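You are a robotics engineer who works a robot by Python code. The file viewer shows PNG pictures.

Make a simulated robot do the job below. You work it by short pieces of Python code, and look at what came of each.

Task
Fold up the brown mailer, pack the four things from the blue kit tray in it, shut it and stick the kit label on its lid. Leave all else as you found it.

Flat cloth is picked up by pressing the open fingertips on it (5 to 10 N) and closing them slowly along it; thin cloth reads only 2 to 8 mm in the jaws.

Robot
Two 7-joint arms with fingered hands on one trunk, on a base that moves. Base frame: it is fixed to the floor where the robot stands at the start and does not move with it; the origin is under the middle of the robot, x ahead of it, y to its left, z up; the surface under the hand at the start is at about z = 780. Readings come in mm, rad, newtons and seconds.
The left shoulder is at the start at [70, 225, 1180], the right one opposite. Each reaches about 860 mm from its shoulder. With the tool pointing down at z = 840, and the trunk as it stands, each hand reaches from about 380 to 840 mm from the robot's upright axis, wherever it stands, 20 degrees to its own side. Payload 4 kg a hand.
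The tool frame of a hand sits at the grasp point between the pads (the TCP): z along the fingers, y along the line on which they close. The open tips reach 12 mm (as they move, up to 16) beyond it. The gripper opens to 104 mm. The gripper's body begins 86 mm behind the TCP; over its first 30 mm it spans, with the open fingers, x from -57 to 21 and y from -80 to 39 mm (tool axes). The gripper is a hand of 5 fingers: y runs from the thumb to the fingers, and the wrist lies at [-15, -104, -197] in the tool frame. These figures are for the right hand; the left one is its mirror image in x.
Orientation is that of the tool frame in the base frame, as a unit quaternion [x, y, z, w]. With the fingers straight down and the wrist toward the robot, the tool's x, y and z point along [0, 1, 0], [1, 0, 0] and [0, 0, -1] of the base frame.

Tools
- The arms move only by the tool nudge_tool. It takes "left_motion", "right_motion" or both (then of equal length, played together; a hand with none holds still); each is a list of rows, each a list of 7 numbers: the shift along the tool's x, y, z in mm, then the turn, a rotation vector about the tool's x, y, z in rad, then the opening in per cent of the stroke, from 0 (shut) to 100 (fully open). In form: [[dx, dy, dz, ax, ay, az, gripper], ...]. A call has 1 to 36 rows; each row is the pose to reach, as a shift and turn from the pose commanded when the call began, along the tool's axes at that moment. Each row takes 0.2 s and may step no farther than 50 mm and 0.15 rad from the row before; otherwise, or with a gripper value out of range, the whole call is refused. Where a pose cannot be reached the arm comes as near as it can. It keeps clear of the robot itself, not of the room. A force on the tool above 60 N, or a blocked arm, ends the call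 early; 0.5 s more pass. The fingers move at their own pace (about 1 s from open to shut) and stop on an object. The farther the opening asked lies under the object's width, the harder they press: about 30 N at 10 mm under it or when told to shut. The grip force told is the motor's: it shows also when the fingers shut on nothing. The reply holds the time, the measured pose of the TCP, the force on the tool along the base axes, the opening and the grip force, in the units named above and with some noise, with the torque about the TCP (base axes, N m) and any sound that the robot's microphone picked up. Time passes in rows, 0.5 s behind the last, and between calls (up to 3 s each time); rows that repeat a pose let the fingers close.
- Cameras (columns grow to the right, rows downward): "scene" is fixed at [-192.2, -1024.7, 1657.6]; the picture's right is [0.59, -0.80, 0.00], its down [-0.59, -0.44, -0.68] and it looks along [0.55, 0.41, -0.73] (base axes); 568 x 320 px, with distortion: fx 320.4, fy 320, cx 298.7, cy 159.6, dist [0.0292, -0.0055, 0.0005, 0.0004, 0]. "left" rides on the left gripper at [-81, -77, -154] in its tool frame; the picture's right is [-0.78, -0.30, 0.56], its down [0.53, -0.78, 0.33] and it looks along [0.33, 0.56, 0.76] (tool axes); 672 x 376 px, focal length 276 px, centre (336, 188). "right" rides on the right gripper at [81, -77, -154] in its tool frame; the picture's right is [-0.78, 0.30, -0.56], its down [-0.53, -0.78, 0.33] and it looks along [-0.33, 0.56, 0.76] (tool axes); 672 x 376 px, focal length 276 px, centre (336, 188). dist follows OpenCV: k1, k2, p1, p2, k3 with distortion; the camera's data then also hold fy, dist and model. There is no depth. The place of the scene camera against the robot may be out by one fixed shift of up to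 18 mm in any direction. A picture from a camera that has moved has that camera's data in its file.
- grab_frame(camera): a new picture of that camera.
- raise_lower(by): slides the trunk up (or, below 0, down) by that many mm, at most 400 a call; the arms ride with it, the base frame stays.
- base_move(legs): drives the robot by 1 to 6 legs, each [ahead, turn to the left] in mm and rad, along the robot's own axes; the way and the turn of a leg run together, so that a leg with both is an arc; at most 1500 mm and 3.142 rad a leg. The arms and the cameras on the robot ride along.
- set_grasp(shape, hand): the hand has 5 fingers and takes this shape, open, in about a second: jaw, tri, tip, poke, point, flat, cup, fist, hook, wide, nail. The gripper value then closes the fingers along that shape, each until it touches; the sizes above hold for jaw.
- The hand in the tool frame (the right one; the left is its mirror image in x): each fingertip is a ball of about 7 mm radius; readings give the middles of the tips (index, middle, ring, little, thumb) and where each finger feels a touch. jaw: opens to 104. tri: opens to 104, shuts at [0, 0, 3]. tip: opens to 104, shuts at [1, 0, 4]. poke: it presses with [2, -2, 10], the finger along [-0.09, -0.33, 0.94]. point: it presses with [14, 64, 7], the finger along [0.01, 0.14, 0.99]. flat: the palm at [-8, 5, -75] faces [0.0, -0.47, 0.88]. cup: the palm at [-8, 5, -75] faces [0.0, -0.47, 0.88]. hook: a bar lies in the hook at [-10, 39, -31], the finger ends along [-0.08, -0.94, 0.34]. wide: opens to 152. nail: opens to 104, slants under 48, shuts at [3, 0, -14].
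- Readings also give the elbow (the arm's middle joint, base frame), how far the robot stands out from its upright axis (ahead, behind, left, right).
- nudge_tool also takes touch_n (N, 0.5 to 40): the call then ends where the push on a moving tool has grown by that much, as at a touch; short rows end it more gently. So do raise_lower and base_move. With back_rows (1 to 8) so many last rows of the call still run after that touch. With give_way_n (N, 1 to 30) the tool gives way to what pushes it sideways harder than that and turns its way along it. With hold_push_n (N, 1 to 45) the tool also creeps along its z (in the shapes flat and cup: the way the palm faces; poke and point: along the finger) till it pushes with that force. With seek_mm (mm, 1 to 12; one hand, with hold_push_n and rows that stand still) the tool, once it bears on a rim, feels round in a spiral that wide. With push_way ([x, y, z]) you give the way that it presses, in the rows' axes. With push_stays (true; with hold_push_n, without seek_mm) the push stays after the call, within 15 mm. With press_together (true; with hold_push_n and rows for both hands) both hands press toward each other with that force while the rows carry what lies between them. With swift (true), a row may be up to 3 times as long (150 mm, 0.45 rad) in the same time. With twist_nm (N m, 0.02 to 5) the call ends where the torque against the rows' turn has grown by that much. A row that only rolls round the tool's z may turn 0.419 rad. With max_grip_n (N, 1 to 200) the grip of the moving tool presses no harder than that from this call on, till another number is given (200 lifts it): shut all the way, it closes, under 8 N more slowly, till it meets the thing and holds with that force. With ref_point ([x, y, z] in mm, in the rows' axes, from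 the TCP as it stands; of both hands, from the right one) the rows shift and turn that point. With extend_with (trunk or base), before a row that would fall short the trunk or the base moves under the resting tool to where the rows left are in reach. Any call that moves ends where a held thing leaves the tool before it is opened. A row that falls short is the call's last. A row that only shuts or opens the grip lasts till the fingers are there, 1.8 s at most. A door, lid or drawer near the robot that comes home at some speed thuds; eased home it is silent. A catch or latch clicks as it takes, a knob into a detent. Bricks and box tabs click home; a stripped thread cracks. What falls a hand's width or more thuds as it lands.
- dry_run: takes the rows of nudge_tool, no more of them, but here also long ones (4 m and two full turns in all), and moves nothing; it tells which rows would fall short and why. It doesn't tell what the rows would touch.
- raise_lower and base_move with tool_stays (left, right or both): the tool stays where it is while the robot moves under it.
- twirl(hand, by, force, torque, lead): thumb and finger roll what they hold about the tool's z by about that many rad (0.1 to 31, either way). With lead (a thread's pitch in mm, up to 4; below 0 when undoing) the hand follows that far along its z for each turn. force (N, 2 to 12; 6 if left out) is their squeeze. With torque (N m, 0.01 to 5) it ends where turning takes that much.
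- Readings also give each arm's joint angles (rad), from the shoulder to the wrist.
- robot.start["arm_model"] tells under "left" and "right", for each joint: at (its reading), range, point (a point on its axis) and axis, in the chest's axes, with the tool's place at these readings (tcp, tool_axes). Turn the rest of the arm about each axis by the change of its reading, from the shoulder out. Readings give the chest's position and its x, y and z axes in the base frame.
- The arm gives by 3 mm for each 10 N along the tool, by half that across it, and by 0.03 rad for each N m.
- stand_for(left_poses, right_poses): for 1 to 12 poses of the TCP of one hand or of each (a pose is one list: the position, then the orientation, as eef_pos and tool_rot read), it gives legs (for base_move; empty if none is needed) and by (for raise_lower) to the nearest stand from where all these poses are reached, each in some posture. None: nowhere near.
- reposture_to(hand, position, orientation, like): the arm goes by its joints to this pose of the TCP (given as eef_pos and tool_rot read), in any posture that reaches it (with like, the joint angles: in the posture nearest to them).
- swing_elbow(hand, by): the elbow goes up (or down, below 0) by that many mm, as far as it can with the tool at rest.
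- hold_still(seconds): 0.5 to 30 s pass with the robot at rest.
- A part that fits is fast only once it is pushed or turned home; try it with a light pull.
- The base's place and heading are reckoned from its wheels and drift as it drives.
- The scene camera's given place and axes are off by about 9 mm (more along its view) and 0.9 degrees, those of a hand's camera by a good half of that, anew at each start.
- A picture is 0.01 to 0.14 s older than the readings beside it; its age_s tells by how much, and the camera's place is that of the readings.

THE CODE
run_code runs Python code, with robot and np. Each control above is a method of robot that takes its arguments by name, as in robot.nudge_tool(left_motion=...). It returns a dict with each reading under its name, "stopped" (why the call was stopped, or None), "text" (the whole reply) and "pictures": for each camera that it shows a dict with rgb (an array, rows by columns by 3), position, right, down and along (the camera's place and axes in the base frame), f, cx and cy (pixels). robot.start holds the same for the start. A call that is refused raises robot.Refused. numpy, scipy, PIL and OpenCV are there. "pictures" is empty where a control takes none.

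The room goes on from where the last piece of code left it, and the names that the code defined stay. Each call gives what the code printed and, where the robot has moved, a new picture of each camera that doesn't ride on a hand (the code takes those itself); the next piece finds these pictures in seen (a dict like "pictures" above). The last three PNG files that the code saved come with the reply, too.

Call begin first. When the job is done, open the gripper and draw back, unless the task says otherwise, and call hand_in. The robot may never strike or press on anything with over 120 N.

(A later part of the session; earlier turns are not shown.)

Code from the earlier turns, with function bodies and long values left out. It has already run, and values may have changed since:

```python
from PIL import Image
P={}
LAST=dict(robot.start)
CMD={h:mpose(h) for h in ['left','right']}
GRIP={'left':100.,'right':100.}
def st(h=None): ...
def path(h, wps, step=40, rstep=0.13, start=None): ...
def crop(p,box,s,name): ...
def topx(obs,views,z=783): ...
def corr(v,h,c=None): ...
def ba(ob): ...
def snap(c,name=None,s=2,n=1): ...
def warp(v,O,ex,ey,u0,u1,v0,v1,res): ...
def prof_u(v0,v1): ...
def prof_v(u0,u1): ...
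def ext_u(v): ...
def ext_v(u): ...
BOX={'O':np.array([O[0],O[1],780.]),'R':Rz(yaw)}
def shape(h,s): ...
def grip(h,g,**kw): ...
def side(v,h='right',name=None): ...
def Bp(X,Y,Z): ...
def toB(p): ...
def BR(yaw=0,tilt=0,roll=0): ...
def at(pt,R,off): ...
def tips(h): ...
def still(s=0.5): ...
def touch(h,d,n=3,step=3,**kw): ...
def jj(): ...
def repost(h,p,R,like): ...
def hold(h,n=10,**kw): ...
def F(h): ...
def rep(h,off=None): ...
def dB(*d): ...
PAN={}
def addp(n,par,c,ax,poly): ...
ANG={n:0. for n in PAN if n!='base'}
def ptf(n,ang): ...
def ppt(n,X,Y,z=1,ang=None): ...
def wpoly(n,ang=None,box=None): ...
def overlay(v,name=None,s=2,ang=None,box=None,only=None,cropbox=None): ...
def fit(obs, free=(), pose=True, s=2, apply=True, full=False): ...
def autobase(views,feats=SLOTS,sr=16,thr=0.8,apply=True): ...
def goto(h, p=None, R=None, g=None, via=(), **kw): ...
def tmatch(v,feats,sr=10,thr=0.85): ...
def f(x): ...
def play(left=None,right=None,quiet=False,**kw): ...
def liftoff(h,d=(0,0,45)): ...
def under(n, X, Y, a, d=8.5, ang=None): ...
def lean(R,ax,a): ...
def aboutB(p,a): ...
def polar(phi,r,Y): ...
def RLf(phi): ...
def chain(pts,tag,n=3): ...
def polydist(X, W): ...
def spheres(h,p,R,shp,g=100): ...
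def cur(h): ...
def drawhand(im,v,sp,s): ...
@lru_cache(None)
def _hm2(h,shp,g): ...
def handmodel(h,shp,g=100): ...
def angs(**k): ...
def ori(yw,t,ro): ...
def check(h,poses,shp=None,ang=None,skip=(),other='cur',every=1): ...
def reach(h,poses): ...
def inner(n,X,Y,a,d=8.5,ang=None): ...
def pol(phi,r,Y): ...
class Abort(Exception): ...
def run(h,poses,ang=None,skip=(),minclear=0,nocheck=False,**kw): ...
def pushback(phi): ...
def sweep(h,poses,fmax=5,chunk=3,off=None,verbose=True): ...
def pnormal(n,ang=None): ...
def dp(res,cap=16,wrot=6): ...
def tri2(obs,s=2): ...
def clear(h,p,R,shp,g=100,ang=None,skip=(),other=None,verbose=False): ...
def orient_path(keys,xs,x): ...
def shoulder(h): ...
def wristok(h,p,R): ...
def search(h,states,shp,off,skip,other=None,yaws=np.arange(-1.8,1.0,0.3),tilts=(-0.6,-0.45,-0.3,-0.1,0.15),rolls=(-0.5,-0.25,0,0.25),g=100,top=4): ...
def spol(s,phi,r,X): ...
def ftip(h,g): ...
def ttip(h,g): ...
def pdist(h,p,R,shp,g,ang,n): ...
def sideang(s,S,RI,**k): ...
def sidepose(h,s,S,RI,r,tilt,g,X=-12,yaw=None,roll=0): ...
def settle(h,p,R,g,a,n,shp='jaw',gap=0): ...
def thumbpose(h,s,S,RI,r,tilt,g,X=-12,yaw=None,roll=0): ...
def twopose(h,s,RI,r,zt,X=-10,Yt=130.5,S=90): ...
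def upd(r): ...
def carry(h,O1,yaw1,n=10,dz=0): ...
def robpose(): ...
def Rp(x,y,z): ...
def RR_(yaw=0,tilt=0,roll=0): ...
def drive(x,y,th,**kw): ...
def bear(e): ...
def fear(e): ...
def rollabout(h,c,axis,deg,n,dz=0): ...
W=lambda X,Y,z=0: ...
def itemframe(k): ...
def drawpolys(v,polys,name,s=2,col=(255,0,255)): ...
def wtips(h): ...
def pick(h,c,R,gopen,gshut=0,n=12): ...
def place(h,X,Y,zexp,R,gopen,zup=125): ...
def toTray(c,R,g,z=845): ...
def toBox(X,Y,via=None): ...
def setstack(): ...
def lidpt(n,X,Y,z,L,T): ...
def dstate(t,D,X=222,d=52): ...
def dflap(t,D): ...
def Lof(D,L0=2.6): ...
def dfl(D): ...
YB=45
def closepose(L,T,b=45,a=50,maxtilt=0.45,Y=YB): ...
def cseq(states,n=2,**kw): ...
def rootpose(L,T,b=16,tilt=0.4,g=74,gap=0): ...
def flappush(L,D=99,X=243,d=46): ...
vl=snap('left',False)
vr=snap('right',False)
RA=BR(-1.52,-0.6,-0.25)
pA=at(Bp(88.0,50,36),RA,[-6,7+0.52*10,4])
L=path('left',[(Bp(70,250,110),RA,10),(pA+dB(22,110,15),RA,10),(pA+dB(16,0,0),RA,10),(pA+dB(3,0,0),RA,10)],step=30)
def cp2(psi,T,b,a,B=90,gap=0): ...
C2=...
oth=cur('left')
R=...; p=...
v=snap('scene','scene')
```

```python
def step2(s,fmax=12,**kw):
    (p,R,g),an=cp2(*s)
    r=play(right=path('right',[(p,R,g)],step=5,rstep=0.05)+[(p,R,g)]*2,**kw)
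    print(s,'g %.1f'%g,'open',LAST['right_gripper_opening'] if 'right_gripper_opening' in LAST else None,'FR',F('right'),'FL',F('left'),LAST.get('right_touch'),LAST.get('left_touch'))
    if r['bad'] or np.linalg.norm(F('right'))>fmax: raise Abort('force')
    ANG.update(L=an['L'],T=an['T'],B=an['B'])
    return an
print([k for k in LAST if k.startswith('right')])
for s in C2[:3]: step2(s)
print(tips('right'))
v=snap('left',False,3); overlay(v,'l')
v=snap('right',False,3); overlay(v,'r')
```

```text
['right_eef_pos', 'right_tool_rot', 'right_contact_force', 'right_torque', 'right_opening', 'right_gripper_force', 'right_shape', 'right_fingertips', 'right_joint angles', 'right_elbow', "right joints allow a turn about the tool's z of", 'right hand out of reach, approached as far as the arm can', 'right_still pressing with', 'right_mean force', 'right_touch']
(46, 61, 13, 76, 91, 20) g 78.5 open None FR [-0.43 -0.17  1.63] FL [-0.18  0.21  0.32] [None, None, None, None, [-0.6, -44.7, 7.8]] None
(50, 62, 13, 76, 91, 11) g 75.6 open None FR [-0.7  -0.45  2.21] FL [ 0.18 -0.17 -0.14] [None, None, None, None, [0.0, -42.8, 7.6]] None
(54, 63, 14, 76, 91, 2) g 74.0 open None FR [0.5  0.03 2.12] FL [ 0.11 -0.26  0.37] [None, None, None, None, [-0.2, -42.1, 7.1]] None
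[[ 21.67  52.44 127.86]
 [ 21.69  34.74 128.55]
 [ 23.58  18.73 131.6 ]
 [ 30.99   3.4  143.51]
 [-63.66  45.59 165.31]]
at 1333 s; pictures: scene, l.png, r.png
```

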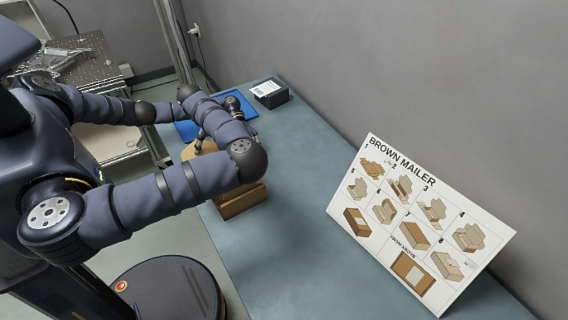

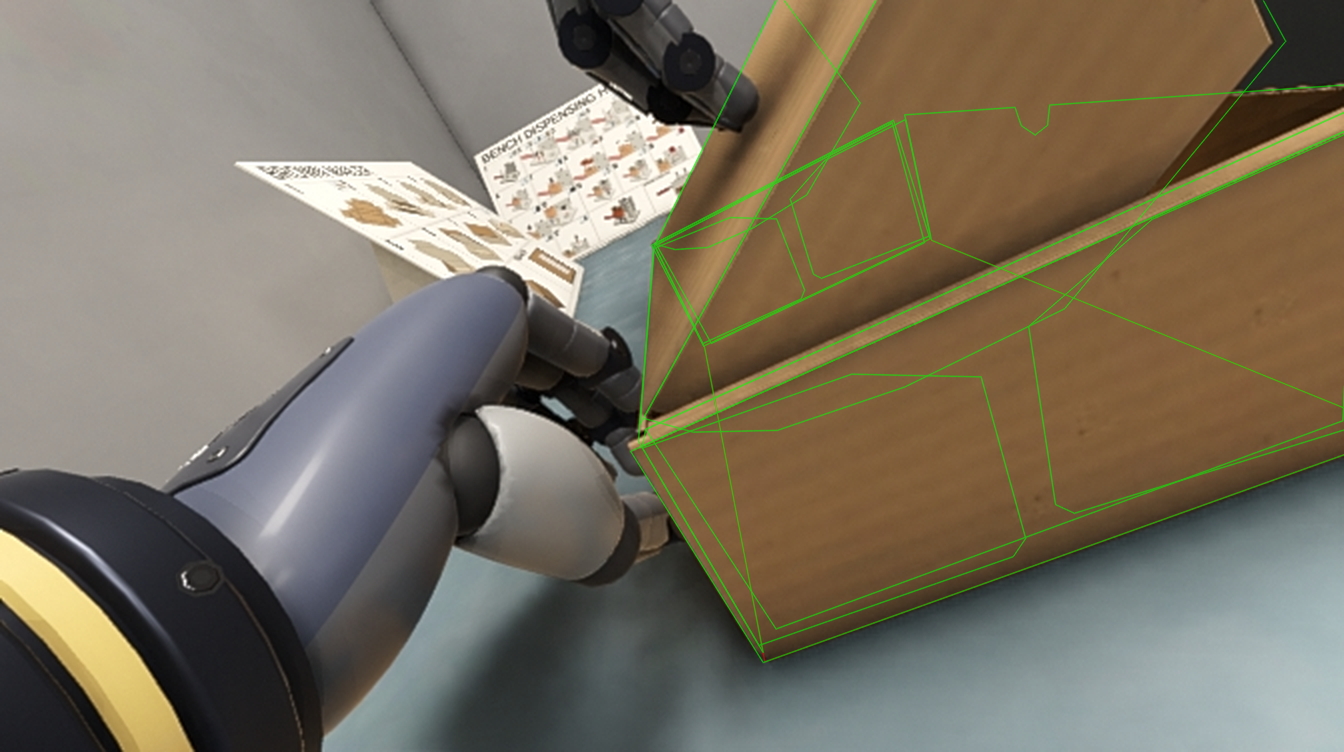

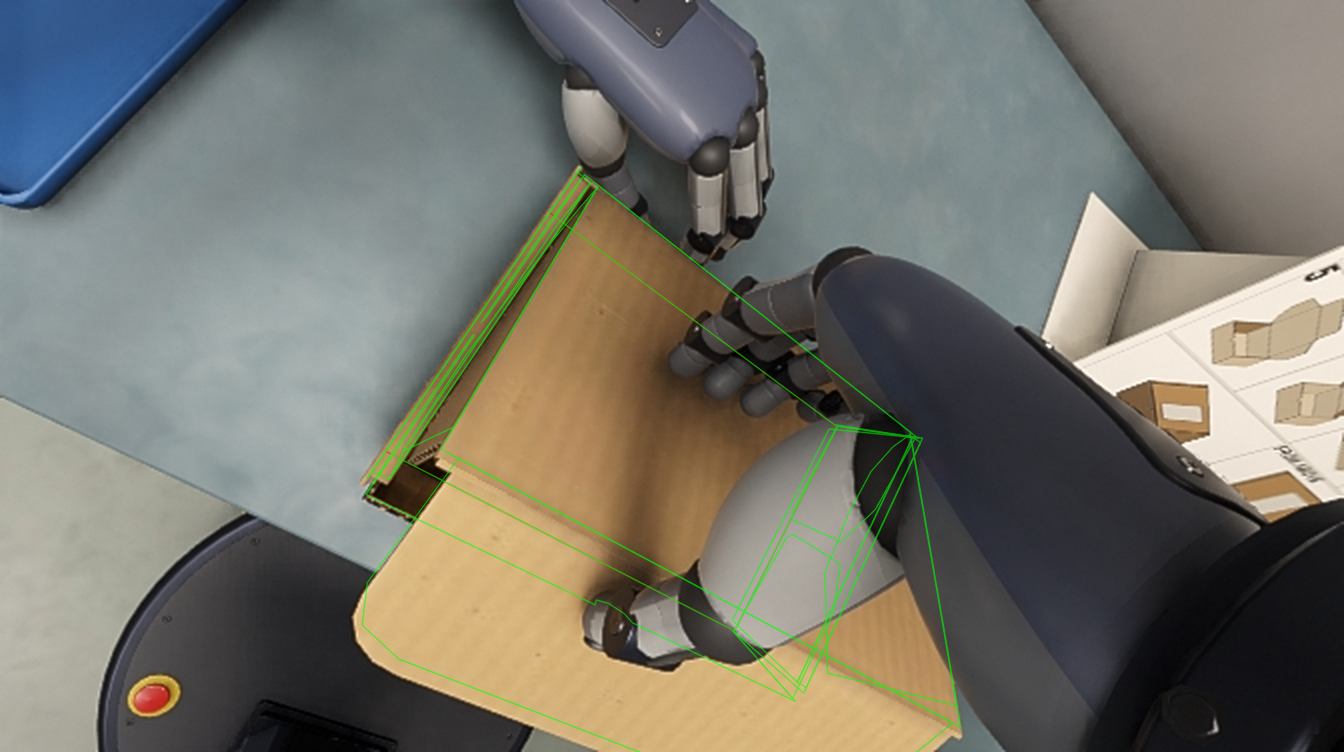

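```python
for s in C2[3:7]: step2(s)
print(tips('right'),LAST['right_opening'],LAST['right_gripper_force'])
v=snap('left',False,3); overlay(v,'l')
v=snap('right',False,3); overlay(v,'r')
```

```text
(55, 66, 24, 75, 90.5, 0) g 78.2 open None FR [0.29 0.03 1.12] FL [-0.25 -0.26  0.32] [None, None, None, None, [1.2, -43.3, 8.3]] None
(56, 70, 35, 74, 90, 0) g 83.2 open None FR [-0.11 -0.08  0.95] FL [-0.09 -0.02 -0.15] [None, None, None, None, [-0.2, -47.7, 8.0]] None
(57, 76, 44, 73, 89.5, 0) g 85.8 open None FR [-0.82 -0.15  1.65] FL [-0.    0.06  0.06] [None, None, None, None, [0.0, -48.2, 8.6]] None
(59, 84, 46, 72, 89, 0) g 82.3 open None FR [-1.68  0.02  1.63] FL [ 0.58 -0.37 -0.1 ] [None, None, None, None, [-0.6, -46.8, 7.4]] [[-12.4, 11.2, 5.0], None, None, None, None]
[[ 14.77  51.89 125.61]
 [ 14.36  35.   125.67]
 [ 14.98  18.69 128.35]
 [ 14.71   2.56 146.12]
 [-87.12  45.47 123.59]] 85.5 0.0
at 1338 s; pictures: scene, l.png, r.png
```

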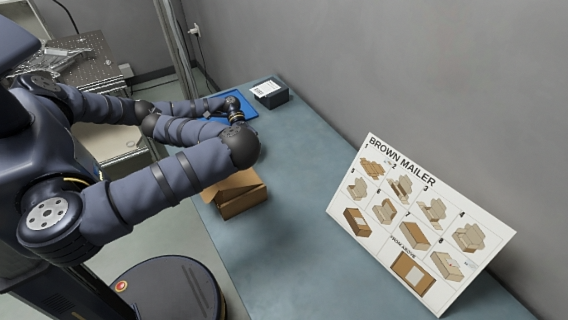

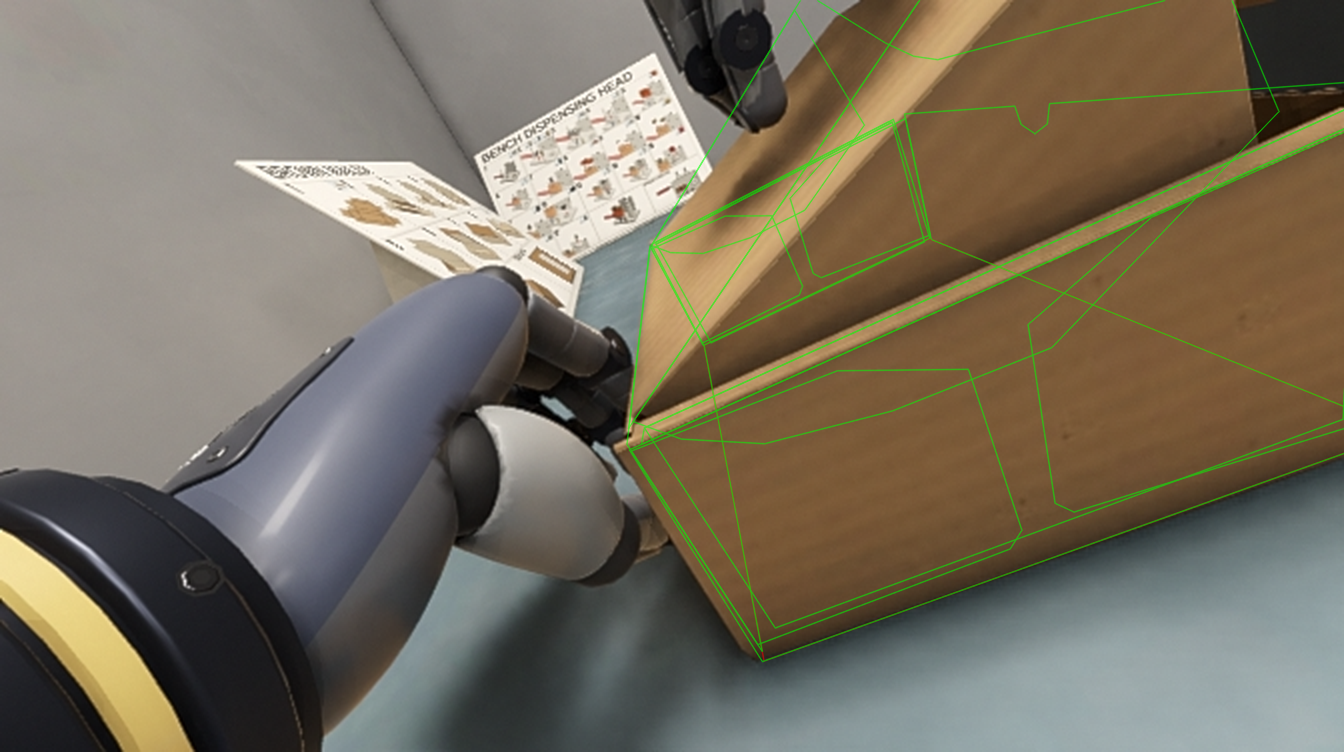

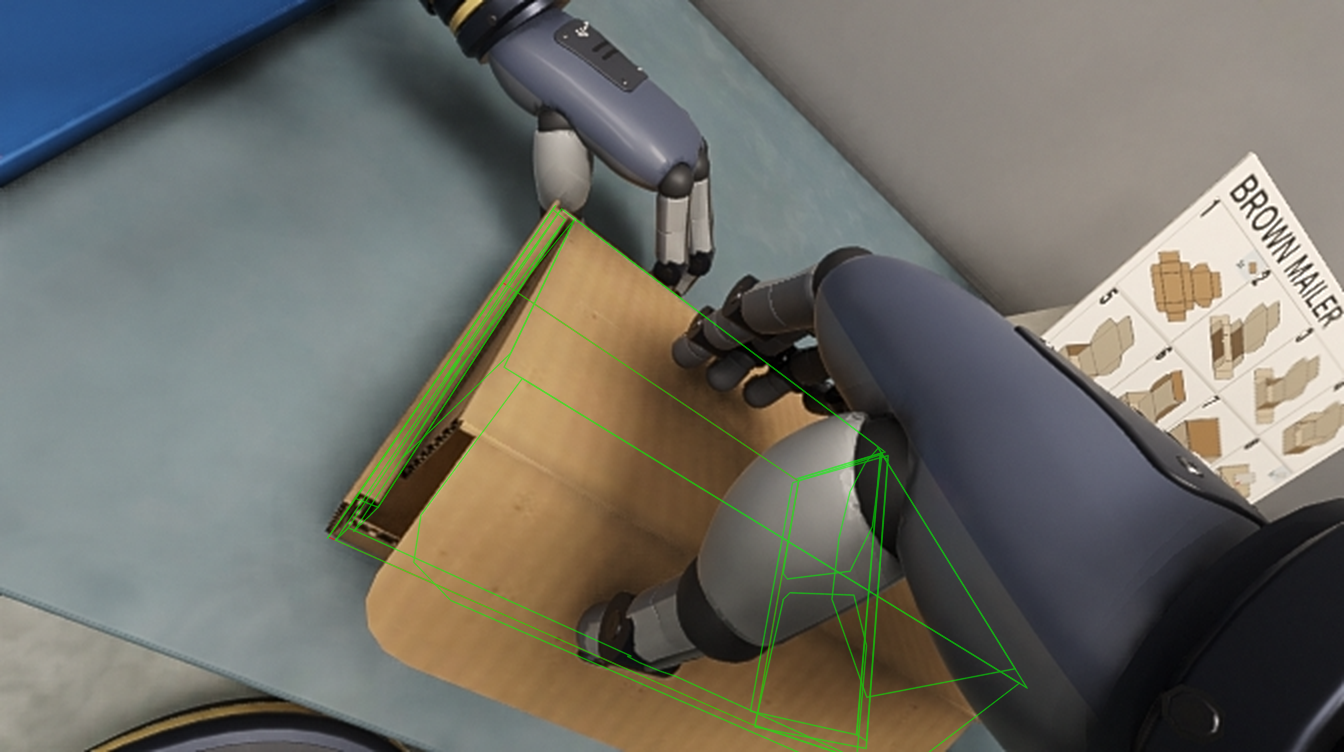

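```python
print(PAN['T']); print(PAN['L']); print(PAN['Dl']); print(PAN['F'])
vr=P['right']; vl=P['left']
crop(vr,(140,150,340,376),'c',4) if False else None
vs=snap('scene',False,5)
Image.fromarray(vs['rgb'][140:240,170:300]).resize((1040,800),Image.LANCZOS).save('s.png')
overlay(vr,'r',ang=angs(L=68,T=66,B=89))
overlay(vl,'l',ang=angs(L=68,T=66,B=89))
```

```text
{'par': 'L', 'c': array([303.5,   0. ,   1. ]), 'ax': array([ 0., -1.,  0.]), 'poly': array([[ 303.5, -105. ,    1. ],
       [ 352. , -105. ,    1. ],
       [ 367. ,  -99. ,    1. ],
       [ 374. ,  -84. ,    1. ],
       [ 374. ,   84. ,    1. ],
       [ 367. ,   99. ,    1. ],
       [ 352. ,  105. ,    1. ],
       [ 303.5,  105. ,    1. ]])}
{'par': 'B', 'c': array([152.5,   0. ,   1. ]), 'ax': array([ 0., -1.,  0.]), 'poly': array([[ 152.5, -110. ,    1. ],
       [ 303.5, -110. ,    1. ],
       [ 303.5,  110. ,    1. ],
       [ 152.5,  110. ,    1. ]])}
{'par': 'L', 'c': array([  0., 110.,   1.]), 'ax': array([1., 0., 0.]), 'poly': array([[154.5, 110. ,   1. ],
       [157. , 122. ,   1. ],
       [167. , 139. ,   1. ],
       [190. , 158. ,   1. ],
       [220. , 176. ,   1. ],
       [274. , 176. ,   1. ],
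       [296. , 110. ,   1. ]])}
{'par': 'base', 'c': array([-77.5,   0. ,   1. ]), 'ax': array([0., 1., 0.]), 'poly': array([[ -77.5, -117.5,    1. ],
       [-153. , -117.5,    1. ],
       [-153. ,  -10.5,    1. ],
       [-146. ,   -8. ,    1. ],
       [-142.5,    0. ,    1. ],
       [-146. ,    8. ,    1. ],
       [-153. ,   10.5,    1. ],
       [-153. ,  117.5,    1. ],
       [ -77.5,  117.5,    1. ]])}
at 1338 s; pictures: s.png, r.png, l.png
```

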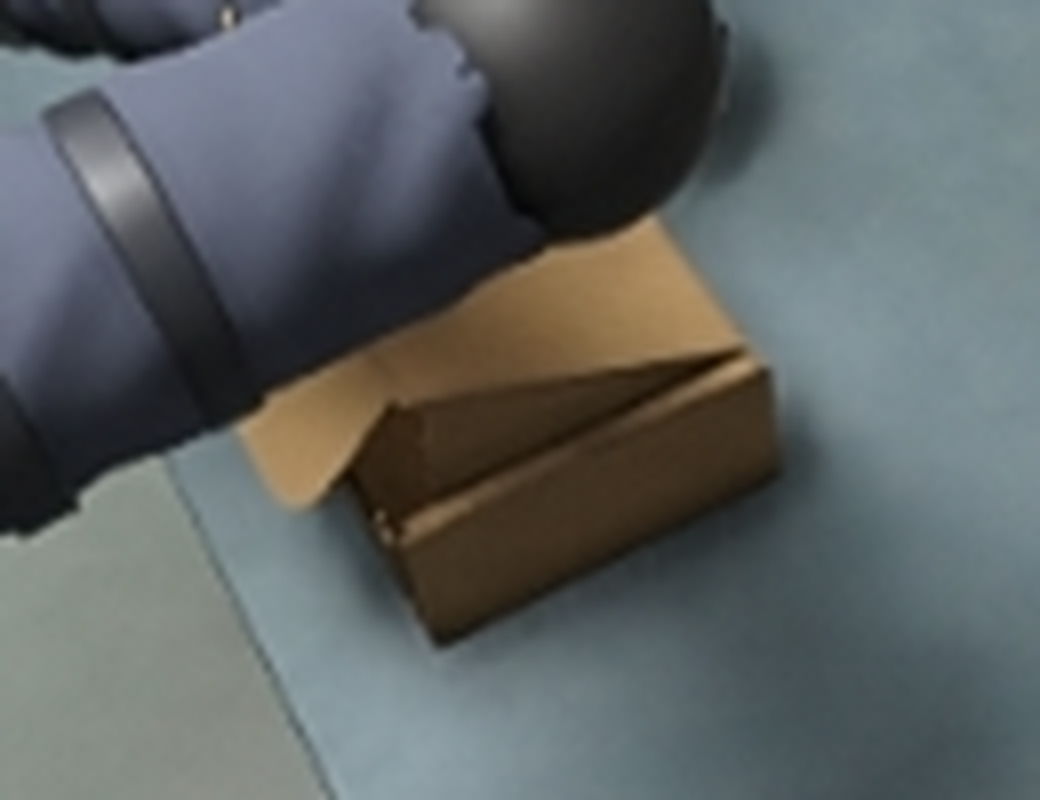

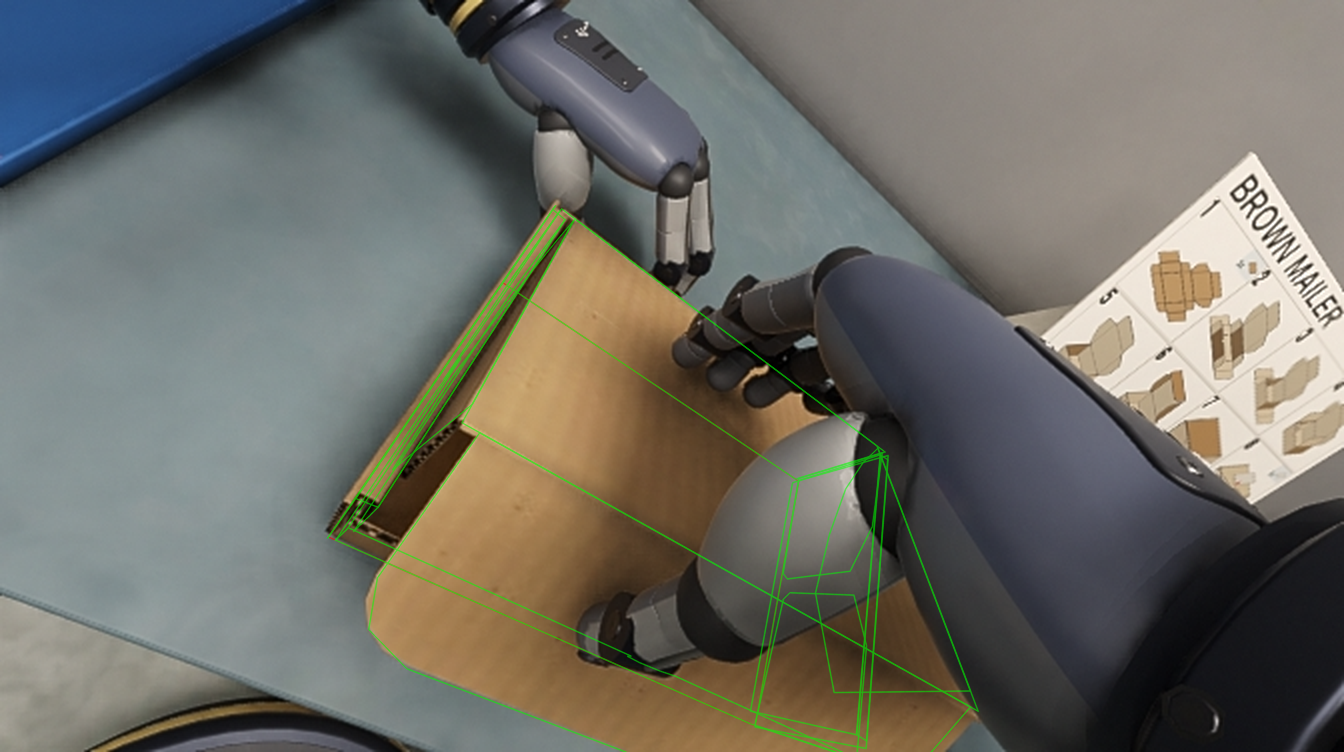

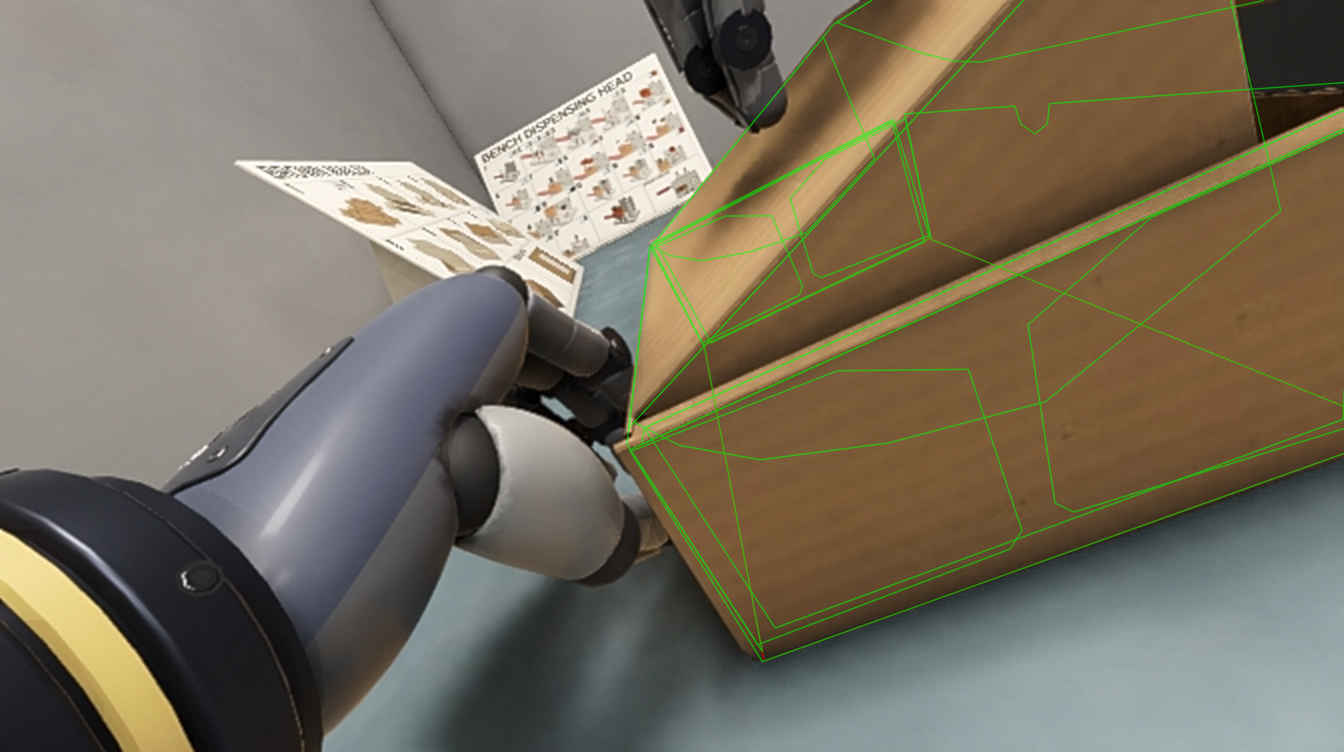

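```python
BOX['O']=BOX['O']+dB(3,0,0); ANG.update(B=91.3,L=65.7,T=66)
def cp3(psi,T,b,a,B=91,gap=0,gt=0):
    an=angs(L=psi+90-B,T=T,B=B); th=ppt('T',303.5+b,YB,1-8.5-gt,an); fg=ppt('L',303.5-a,YB,1-8.5-gap,an)
    d=(fg-th)[[0,2]]; D=np.linalg.norm(d); tilt=-np.arctan2(d[1],d[0]); g=(D-15)/1.04
    R=BR(0,tilt-1/D); return (at(Bp(*th),R,ttip('right',g)),R,g),an
def local(n,pt,an=None):
    R,t=ptf(n,an or ANG); return R.T@(np.array(pt)-t)
T_=tips('right')
print('thumb',local('T',T_[4])-[303.5,0,1]); print([local('L',t)-[303.5,0,1] for t in T_[:4]])
C3=[(67,66,26,72,91,5,0),(67,66,26,70,91,0,0),(67,60,28,66,91,0,4),(67,60,48,56,91,0,4),(67,61,49,56,91,0,0),
    (66,66,49,58,91,1,0),(64,74,48.5,60,90.5,2,0),(62,83,48,62,90,2,0),(61,92,47,64,90,2,0),(61,100,46,66,89.5,2,0),(64,101,46,66,89.5,2,0),(68,100,45,66,89.5,2,0),(71,98,44,66,89.5,2,0)]
prev=None
for s in C3:
    (p,R,g),an=cp3(*s)
    print(s,'g %.1f'%g,'tilt %.2f'%(np.arctan2(-(BOX['R'].T@R[:,1])[2],(BOX['R'].T@R[:,1])[0])),'tip',ppt('T',374,0,1,an)[[0,2]],clear('right',p,R,'jaw',g,ang=an,other=cur('left'),verbose=True)[:3],wristok('right',p,R))
print(reach('right',[cp3(*s)[0] for s in C3]))
```

```text
thumb [ 27.45  45.47 -10.03]
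[array([-72.67,  51.89, -20.67]), array([-72.27,  35.  , -20.56]), array([-71.79,  18.69, -23.27]), array([-64.6 ,   2.56, -39.52])]
(67, 66, 26, 72, 91, 5, 0) g 78.3 tilt 0.03 tip [-114.37   86.91] [('T', -1, 'ttip'), ('L', 5, 'tip'), ('F', 39, 'ttip')] 114.27767129774469
(67, 66, 26, 70, 91, 0, 0) g 74.9 tilt 0.08 tip [-114.37   86.91] [('T', -1, 'ttip'), ('L', 0, 'tip'), ('F', 39, 'ttip')] 118.33828451656365
(67, 60, 28, 66, 91, 0, 4) g 76.5 tilt 0.11 tip [-119.11   92.56] [('L', 0, 'tip'), ('T', 3, 'ttip'), ('F', 44, 'ttip')] 118.85743963070206
(67, 60, 48, 56, 91, 0, 4) g 82.5 tilt -0.06 tip [-119.11   92.56] [('L', 0, 'tip'), ('T', 4, 'ttip'), ('F', 38, 'ttip')] 94.44250428034962
(67, 61, 49, 56, 91, 0, 0) g 80.9 tilt -0.11 tip [-118.36   91.58] [('T', -1, 'ttip'), ('L', 0, 'tip'), ('F', 33, 'ttip')] 91.82779542483405
(66, 66, 49, 58, 91, 1, 0) g 81.4 tilt -0.13 tip [-114.15   90.23] [('T', -1, 'ttip'), ('L', 1, 'tip'), ('F', 31, 'ttip')] 91.79681977116348
(64, 74, 48.5, 60, 90.5, 2, 0) g 80.0 tilt -0.15 tip [-106.05   89.8 ] [('T', -1, 'ttip'), ('L', 2, 'tip'), ('F', 30, 'ttip')] 92.79672701804668
(62, 83, 48, 62, 90, 2, 0) g 77.2 tilt -0.16 tip [-96.26  89.14] [('T', -1, 'ttip'), ('L', 2, 'tip'), ('F', 28, 'ttip')] 94.57213241032468
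(61, 92, 47, 64, 90, 2, 0) g 73.5 tilt -0.19 tip [-86.57  86.39] [('T', -1, 'ttip'), ('L', 2, 'tip'), ('F', 27, 'ttip')] 95.77308902775951
(61, 100, 46, 66, 89.5, 2, 0) g 69.9 tilt -0.22 tip [-76.87  82.54] [('T', -1, 'ttip'), ('L', 2, 'tip'), ('F', 25, 'ttip')] 97.10452524626015
(64, 101, 46, 66, 89.5, 2, 0) g 69.3 tilt -0.28 tip [-75.81  74.09] [('T', -1, 'ttip'), ('L', 2, 'tip'), ('F', 16, 'ttip')] 95.48960278339501
(68, 100, 45, 66, 89.5, 2, 0) g 69.4 tilt -0.33 tip [-76.51  63.6 ] [('T', -1, 'ttip'), ('L', 2, 'tip'), ('F', 7, 'ttip')] 95.52631941044729
(71, 98, 44, 66, 89.5, 2, 0) g 70.0 tilt -0.36 tip [-78.07  55.95] [('T', -1, 'ttip'), ('F', 0, 'ttip'), ('L', 2, 'tip')] 96.42362876083882
every row is in reach
at 1338 s; pictures: scene
```

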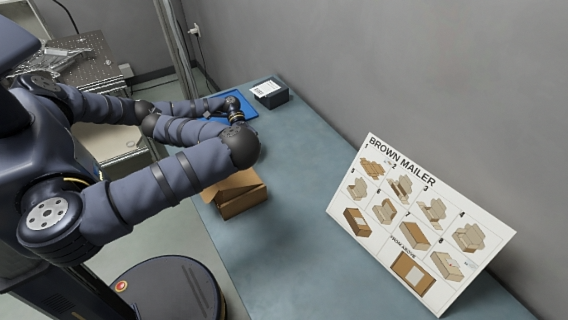

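```python
from scipy.optimize import brentq
def cp4(psi,T,b,g,B=91,gap=0,gt=0):
    a=brentq(lambda a: cp3(psi,T,b,a,B,gap,gt)[0][2]-g,5,140)
    (p,R,_),an=cp3(psi,T,b,a,B,gap,gt); return (p,R,g),an,a
def step4(s,fmax=12,**kw):
    (p,R,g),an,a=cp4(*s)
    r=play(right=path('right',[(p,R,g)],step=4,rstep=0.04)+[(p,R,g)]*2,**kw)
    print(s,'a %.0f'%a,'FR',F('right'),'FL',F('left'),[i for i,t in enumerate(LAST.get('right_touch') or []) if t],[i for i,t in enumerate(LAST.get('left_touch') or []) if t])
    if r['bad'] or np.linalg.norm(F('right'))>fmax: raise Abort('force')
    ANG.update(L=an['L'],T=an['T'],B=an['B'])
    return an
G=GRIP['right']; print(G)
for s in [(67,66,27,G,91,5,1),(67,64,27,G,91,0,1),(67,60,28,G,91,0,6),(67,60,49,G,91,0,6),(67,62,49,G,91,0,0)]: step4(s)
T_=tips('right')
print('thumb',local('T',T_[4])-[303.5,0,1]); print([local('L',t)-[303.5,0,1] for t in T_[:4]])
v=snap('left',False,3); overlay(v,'l')
v=snap('right',False,3); overlay(v,'r')
```

```text
82.29069232331828
(67, 66, 27, np.float64(82.29069232331828), 91, 5, 1) a 75 FR [-1.38  0.2   1.35] FL [0.76 0.42 0.32] [4] [0]
(67, 64, 27, np.float64(82.29069232331828), 91, 0, 1) a 76 FR [-0.85  0.48  2.65] FL [ 1.62 -0.36 -0.15] [1, 4] [0]
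(67, 60, 28, np.float64(82.29069232331828), 91, 0, 6) a 71 FR [ 0.8  -0.14  1.6 ] FL [ 0.84 -0.05 -0.09] [0, 1] [0]
>> stopped in row 1 (right hand): the held thing left the tool; the commanded pose is now the measured one
(67, 60, 49, np.float64(82.29069232331828), 91, 0, 6) a 54 FR [0.09 0.04 1.3 ] FL [-0.03  0.63 -0.1 ] [1] []
Traceback (most recent call last):
  File "code211", line 13, in <module>
    for s in [(67,66,27,G,91,5,1),(67,64,27,G,91,0,1),(67,60,28,G,91,0,6),(67,60,49,G,91,0,6),(67,62,49,G,91,0,0)]: step4(s)
                                                                                                                    ~~~~~^^^
  File "code211", line 9, in step4
    if r['bad'] or np.linalg.norm(F('right'))>fmax: raise Abort('force')
                                                    ^^^^^^^^^^^^^^^^^^^^
Abort: force
at 1343 s; pictures: scene
```

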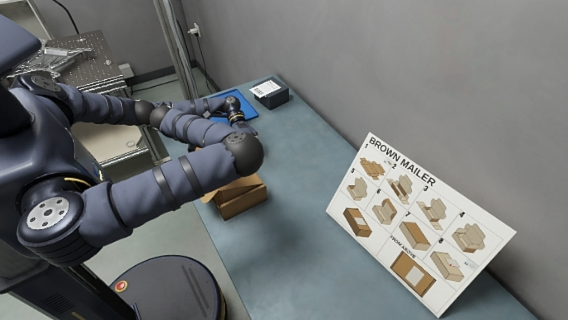

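```python
print(GRIP['right'],LAST['right_opening'])
for s in [(67,60,49,G,91,0,6),(67,62,49,G,91,0,0)]: step4(s)
T_=tips('right')
print('thumb',local('T',T_[4])-[303.5,0,1]); print([local('L',t)-[303.5,0,1] for t in T_[:4]])
v=snap('left',False,3); overlay(v,'l')
v=snap('right',False,3); overlay(v,'r')
```

```text
82.29069232331828 84.6
(67, 60, 49, np.float64(82.29069232331828), 91, 0, 6) a 54 FR [1.21 0.2  1.35] FL [-0.3  -0.42  0.03] [1] []
(67, 62, 49, np.float64(82.29069232331828), 91, 0, 0) a 58 FR [-1.16 -0.22  1.25] FL [ 0.26 -0.24  0.28] [4] []
thumb [51.15 44.16 -9.37]
[array([-56.84,  50.3 ,  -7.99]), array([-55.84,  31.8 ,  -6.52]), array([-54.99,  17.4 , -10.96]), array([-47.21,   1.6 , -23.45])]
at 1346 s; pictures: scene, l.png, r.png
```

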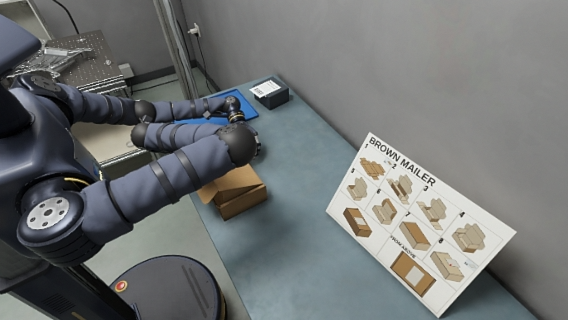

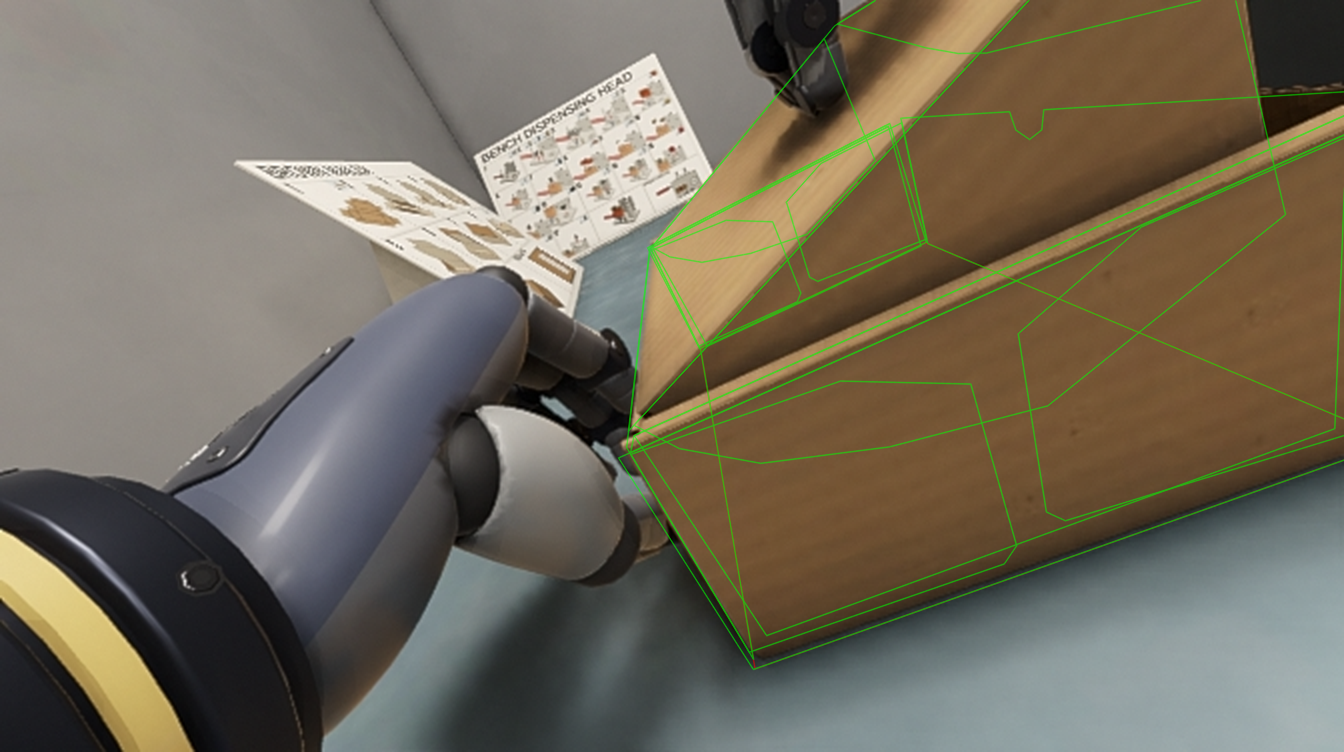

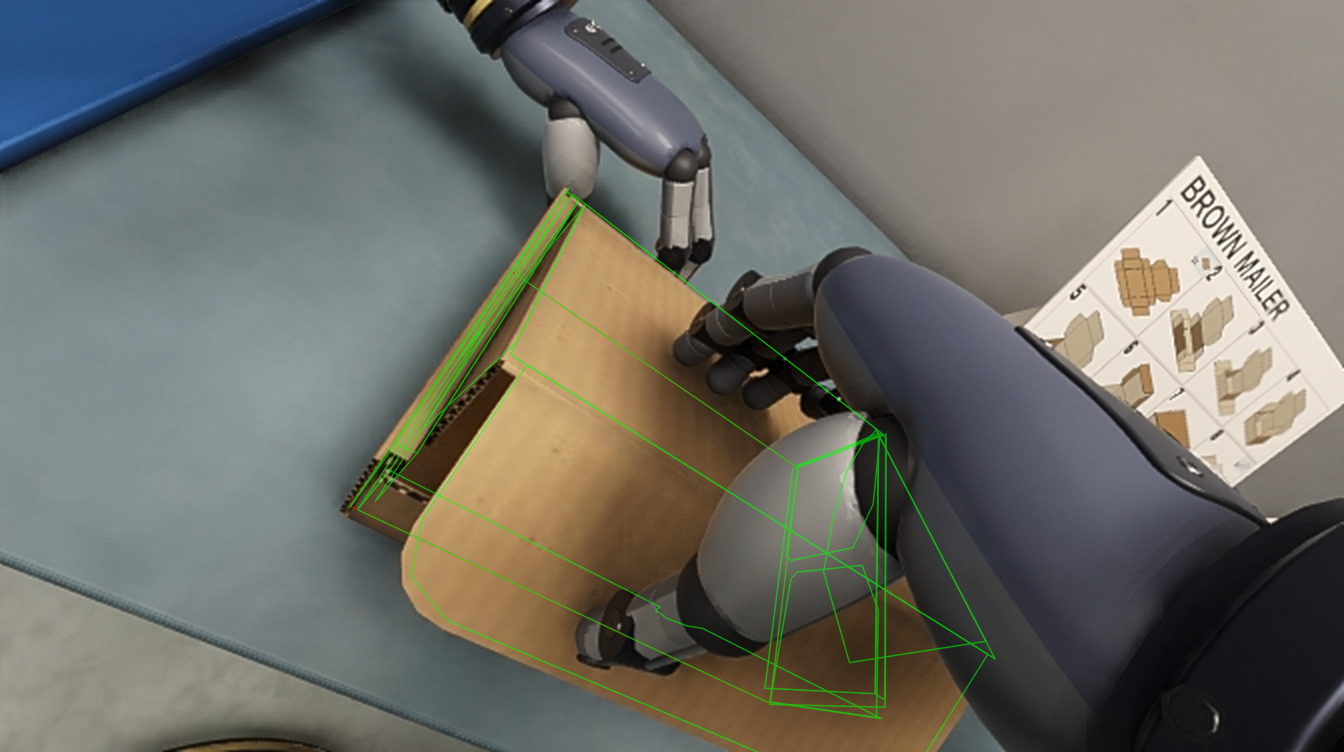

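```python
BOX['O']=BOX['O']+dB(-2,0,0)
for s in [(66.5,66,48,G,91,2,0),(65,72,47.5,G,90.5,3,0),(63,79,47,G,90,3,0),(62,86,46.5,G,89.5,3,0)]: step4(s)
T_=tips('right')
print('thumb',local('T',T_[4])-[303.5,0,1]); print([local('L',t)-[303.5,0,1] for t in T_[:4]])
v=snap('left',False,3); overlay(v,'l')
v=snap('right',False,3); overlay(v,'r')
```

```text
(66.5, 66, 48, np.float64(82.29069232331828), 91, 2, 0) a 59 FR [-0.99 -0.16  0.62] FL [-0.03  0.05 -0.17] [4] []
(65, 72, 47.5, np.float64(82.29069232331828), 90.5, 3, 0) a 62 FR [-1.69 -0.14  0.66] FL [ 1.33 -0.34 -0.09] [4] [0]
(63, 79, 47, np.float64(82.29069232331828), 90, 3, 0) a 66 FR [-2.13  0.34  0.48] FL [ 1.6  -0.49  0.05] [4] [0]
(62, 86, 46.5, np.float64(82.29069232331828), 89.5, 3, 0) a 71 FR [-2.59 -0.36  0.91] FL [ 2.21 -0.68  0.12] [4] [0]
thumb [49.38 46.18 -8.91]
[array([-70.5 ,  52.75,  -9.31]), array([-71.42,  35.75,  -8.57]), array([-68.29,  19.87, -12.19]), array([-59.14,   4.12, -23.8 ])]
at 1350 s; pictures: scene, l.png, r.png
```

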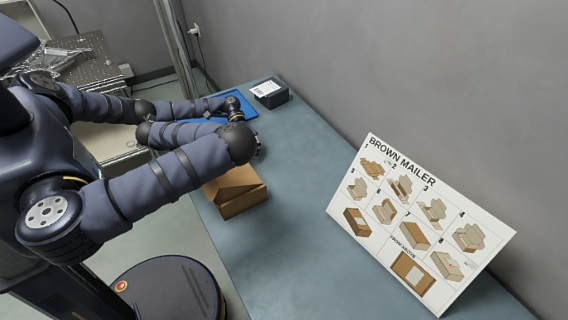

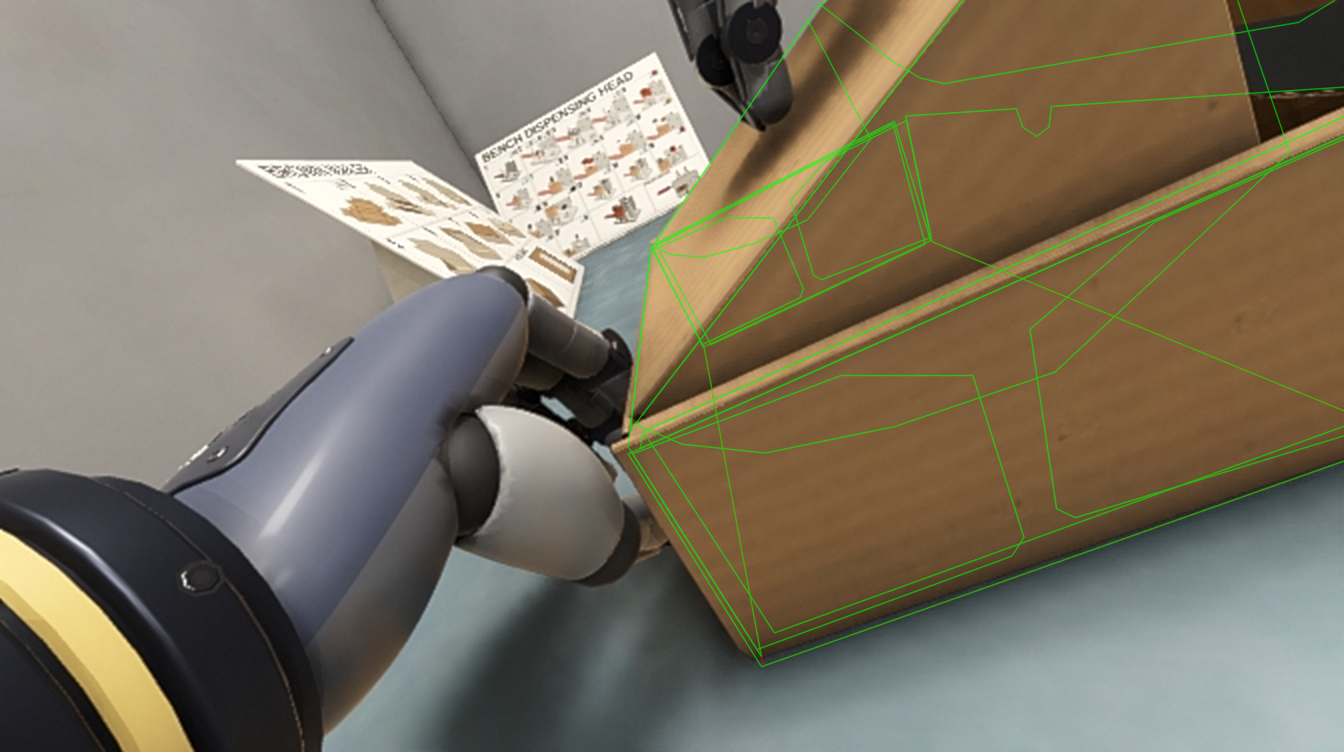

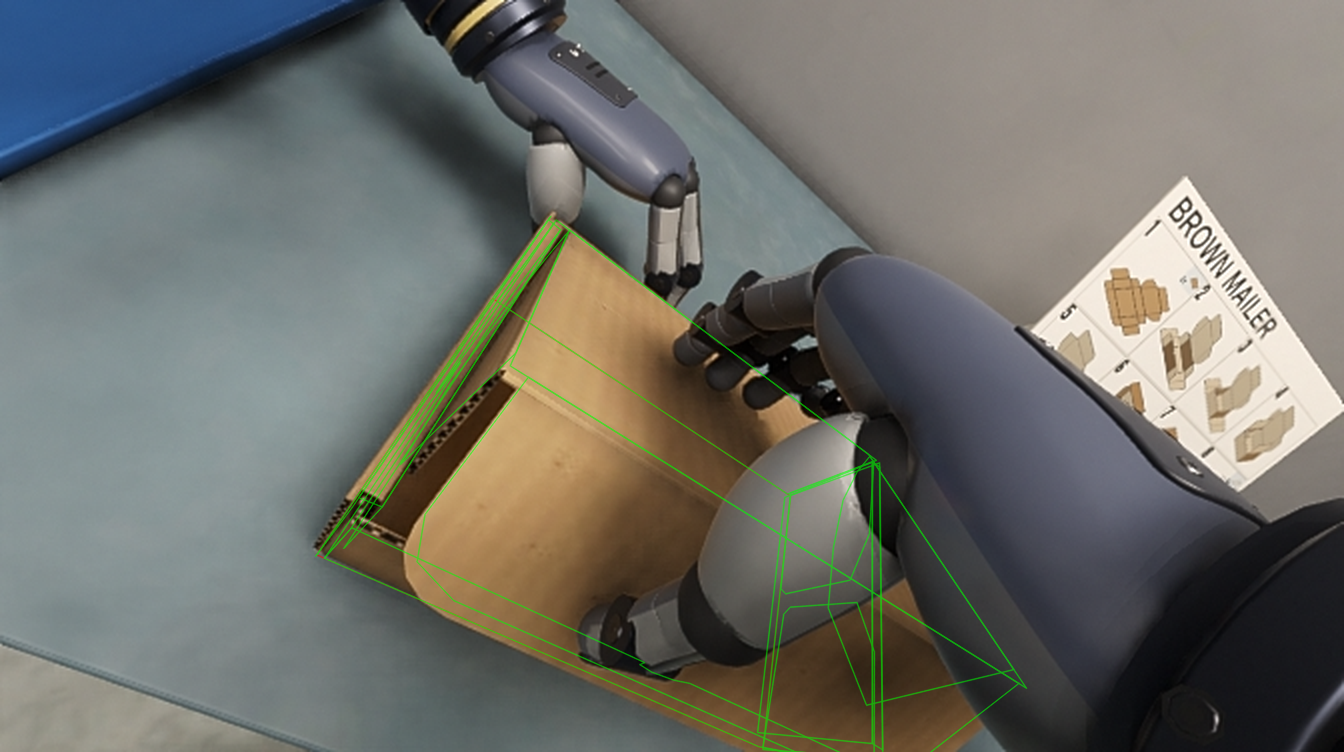

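```python
BOX['O']=BOX['O']+dB(1.5,0,0)
for s in [(61,92,46,G,89.5,3,0),(60.5,98,45.5,G,89.5,3,0),(60.5,103,45.5,G,89.5,3,0)]: step4(s)
T_=tips('right')
print('thumb',local('T',T_[4])-[303.5,0,1]); print([local('L',t)-[303.5,0,1] for t in T_[:4]])
v=snap('left',False,3); overlay(v,'l')
v=snap('right',False,3); overlay(v,'r')
vs=snap('scene',False,5)
Image.fromarray(vs['rgb'][140:240,170:300]).resize((1040,800),Image.LANCZOS).save('s.png')
```

```text
(61, 92, 46, np.float64(82.29069232331828), 89.5, 3, 0) a 75 FR [-3.81  0.74  1.1 ] FL [ 2.7  -0.2   0.17] [4] [0]
(60.5, 98, 45.5, np.float64(82.29069232331828), 89.5, 3, 0) a 80 FR [-3.47 -0.27  1.34] FL [ 3.58 -0.47 -0.23] [4] [0]
(60.5, 103, 45.5, np.float64(82.29069232331828), 89.5, 3, 0) a 84 FR [-3.87  0.22  1.25] FL [ 3.33 -0.3  -0.29] [4] [0]
thumb [ 47.05  45.86 -11.05]
[array([-82.45,  52.61,  -9.88]), array([-83.38,  35.6 ,  -9.18]), array([-80.25,  19.72, -12.82]), array([-71.08,   4.  , -24.44])]
at 1353 s; pictures: scene, l.png, r.png, s.png
```

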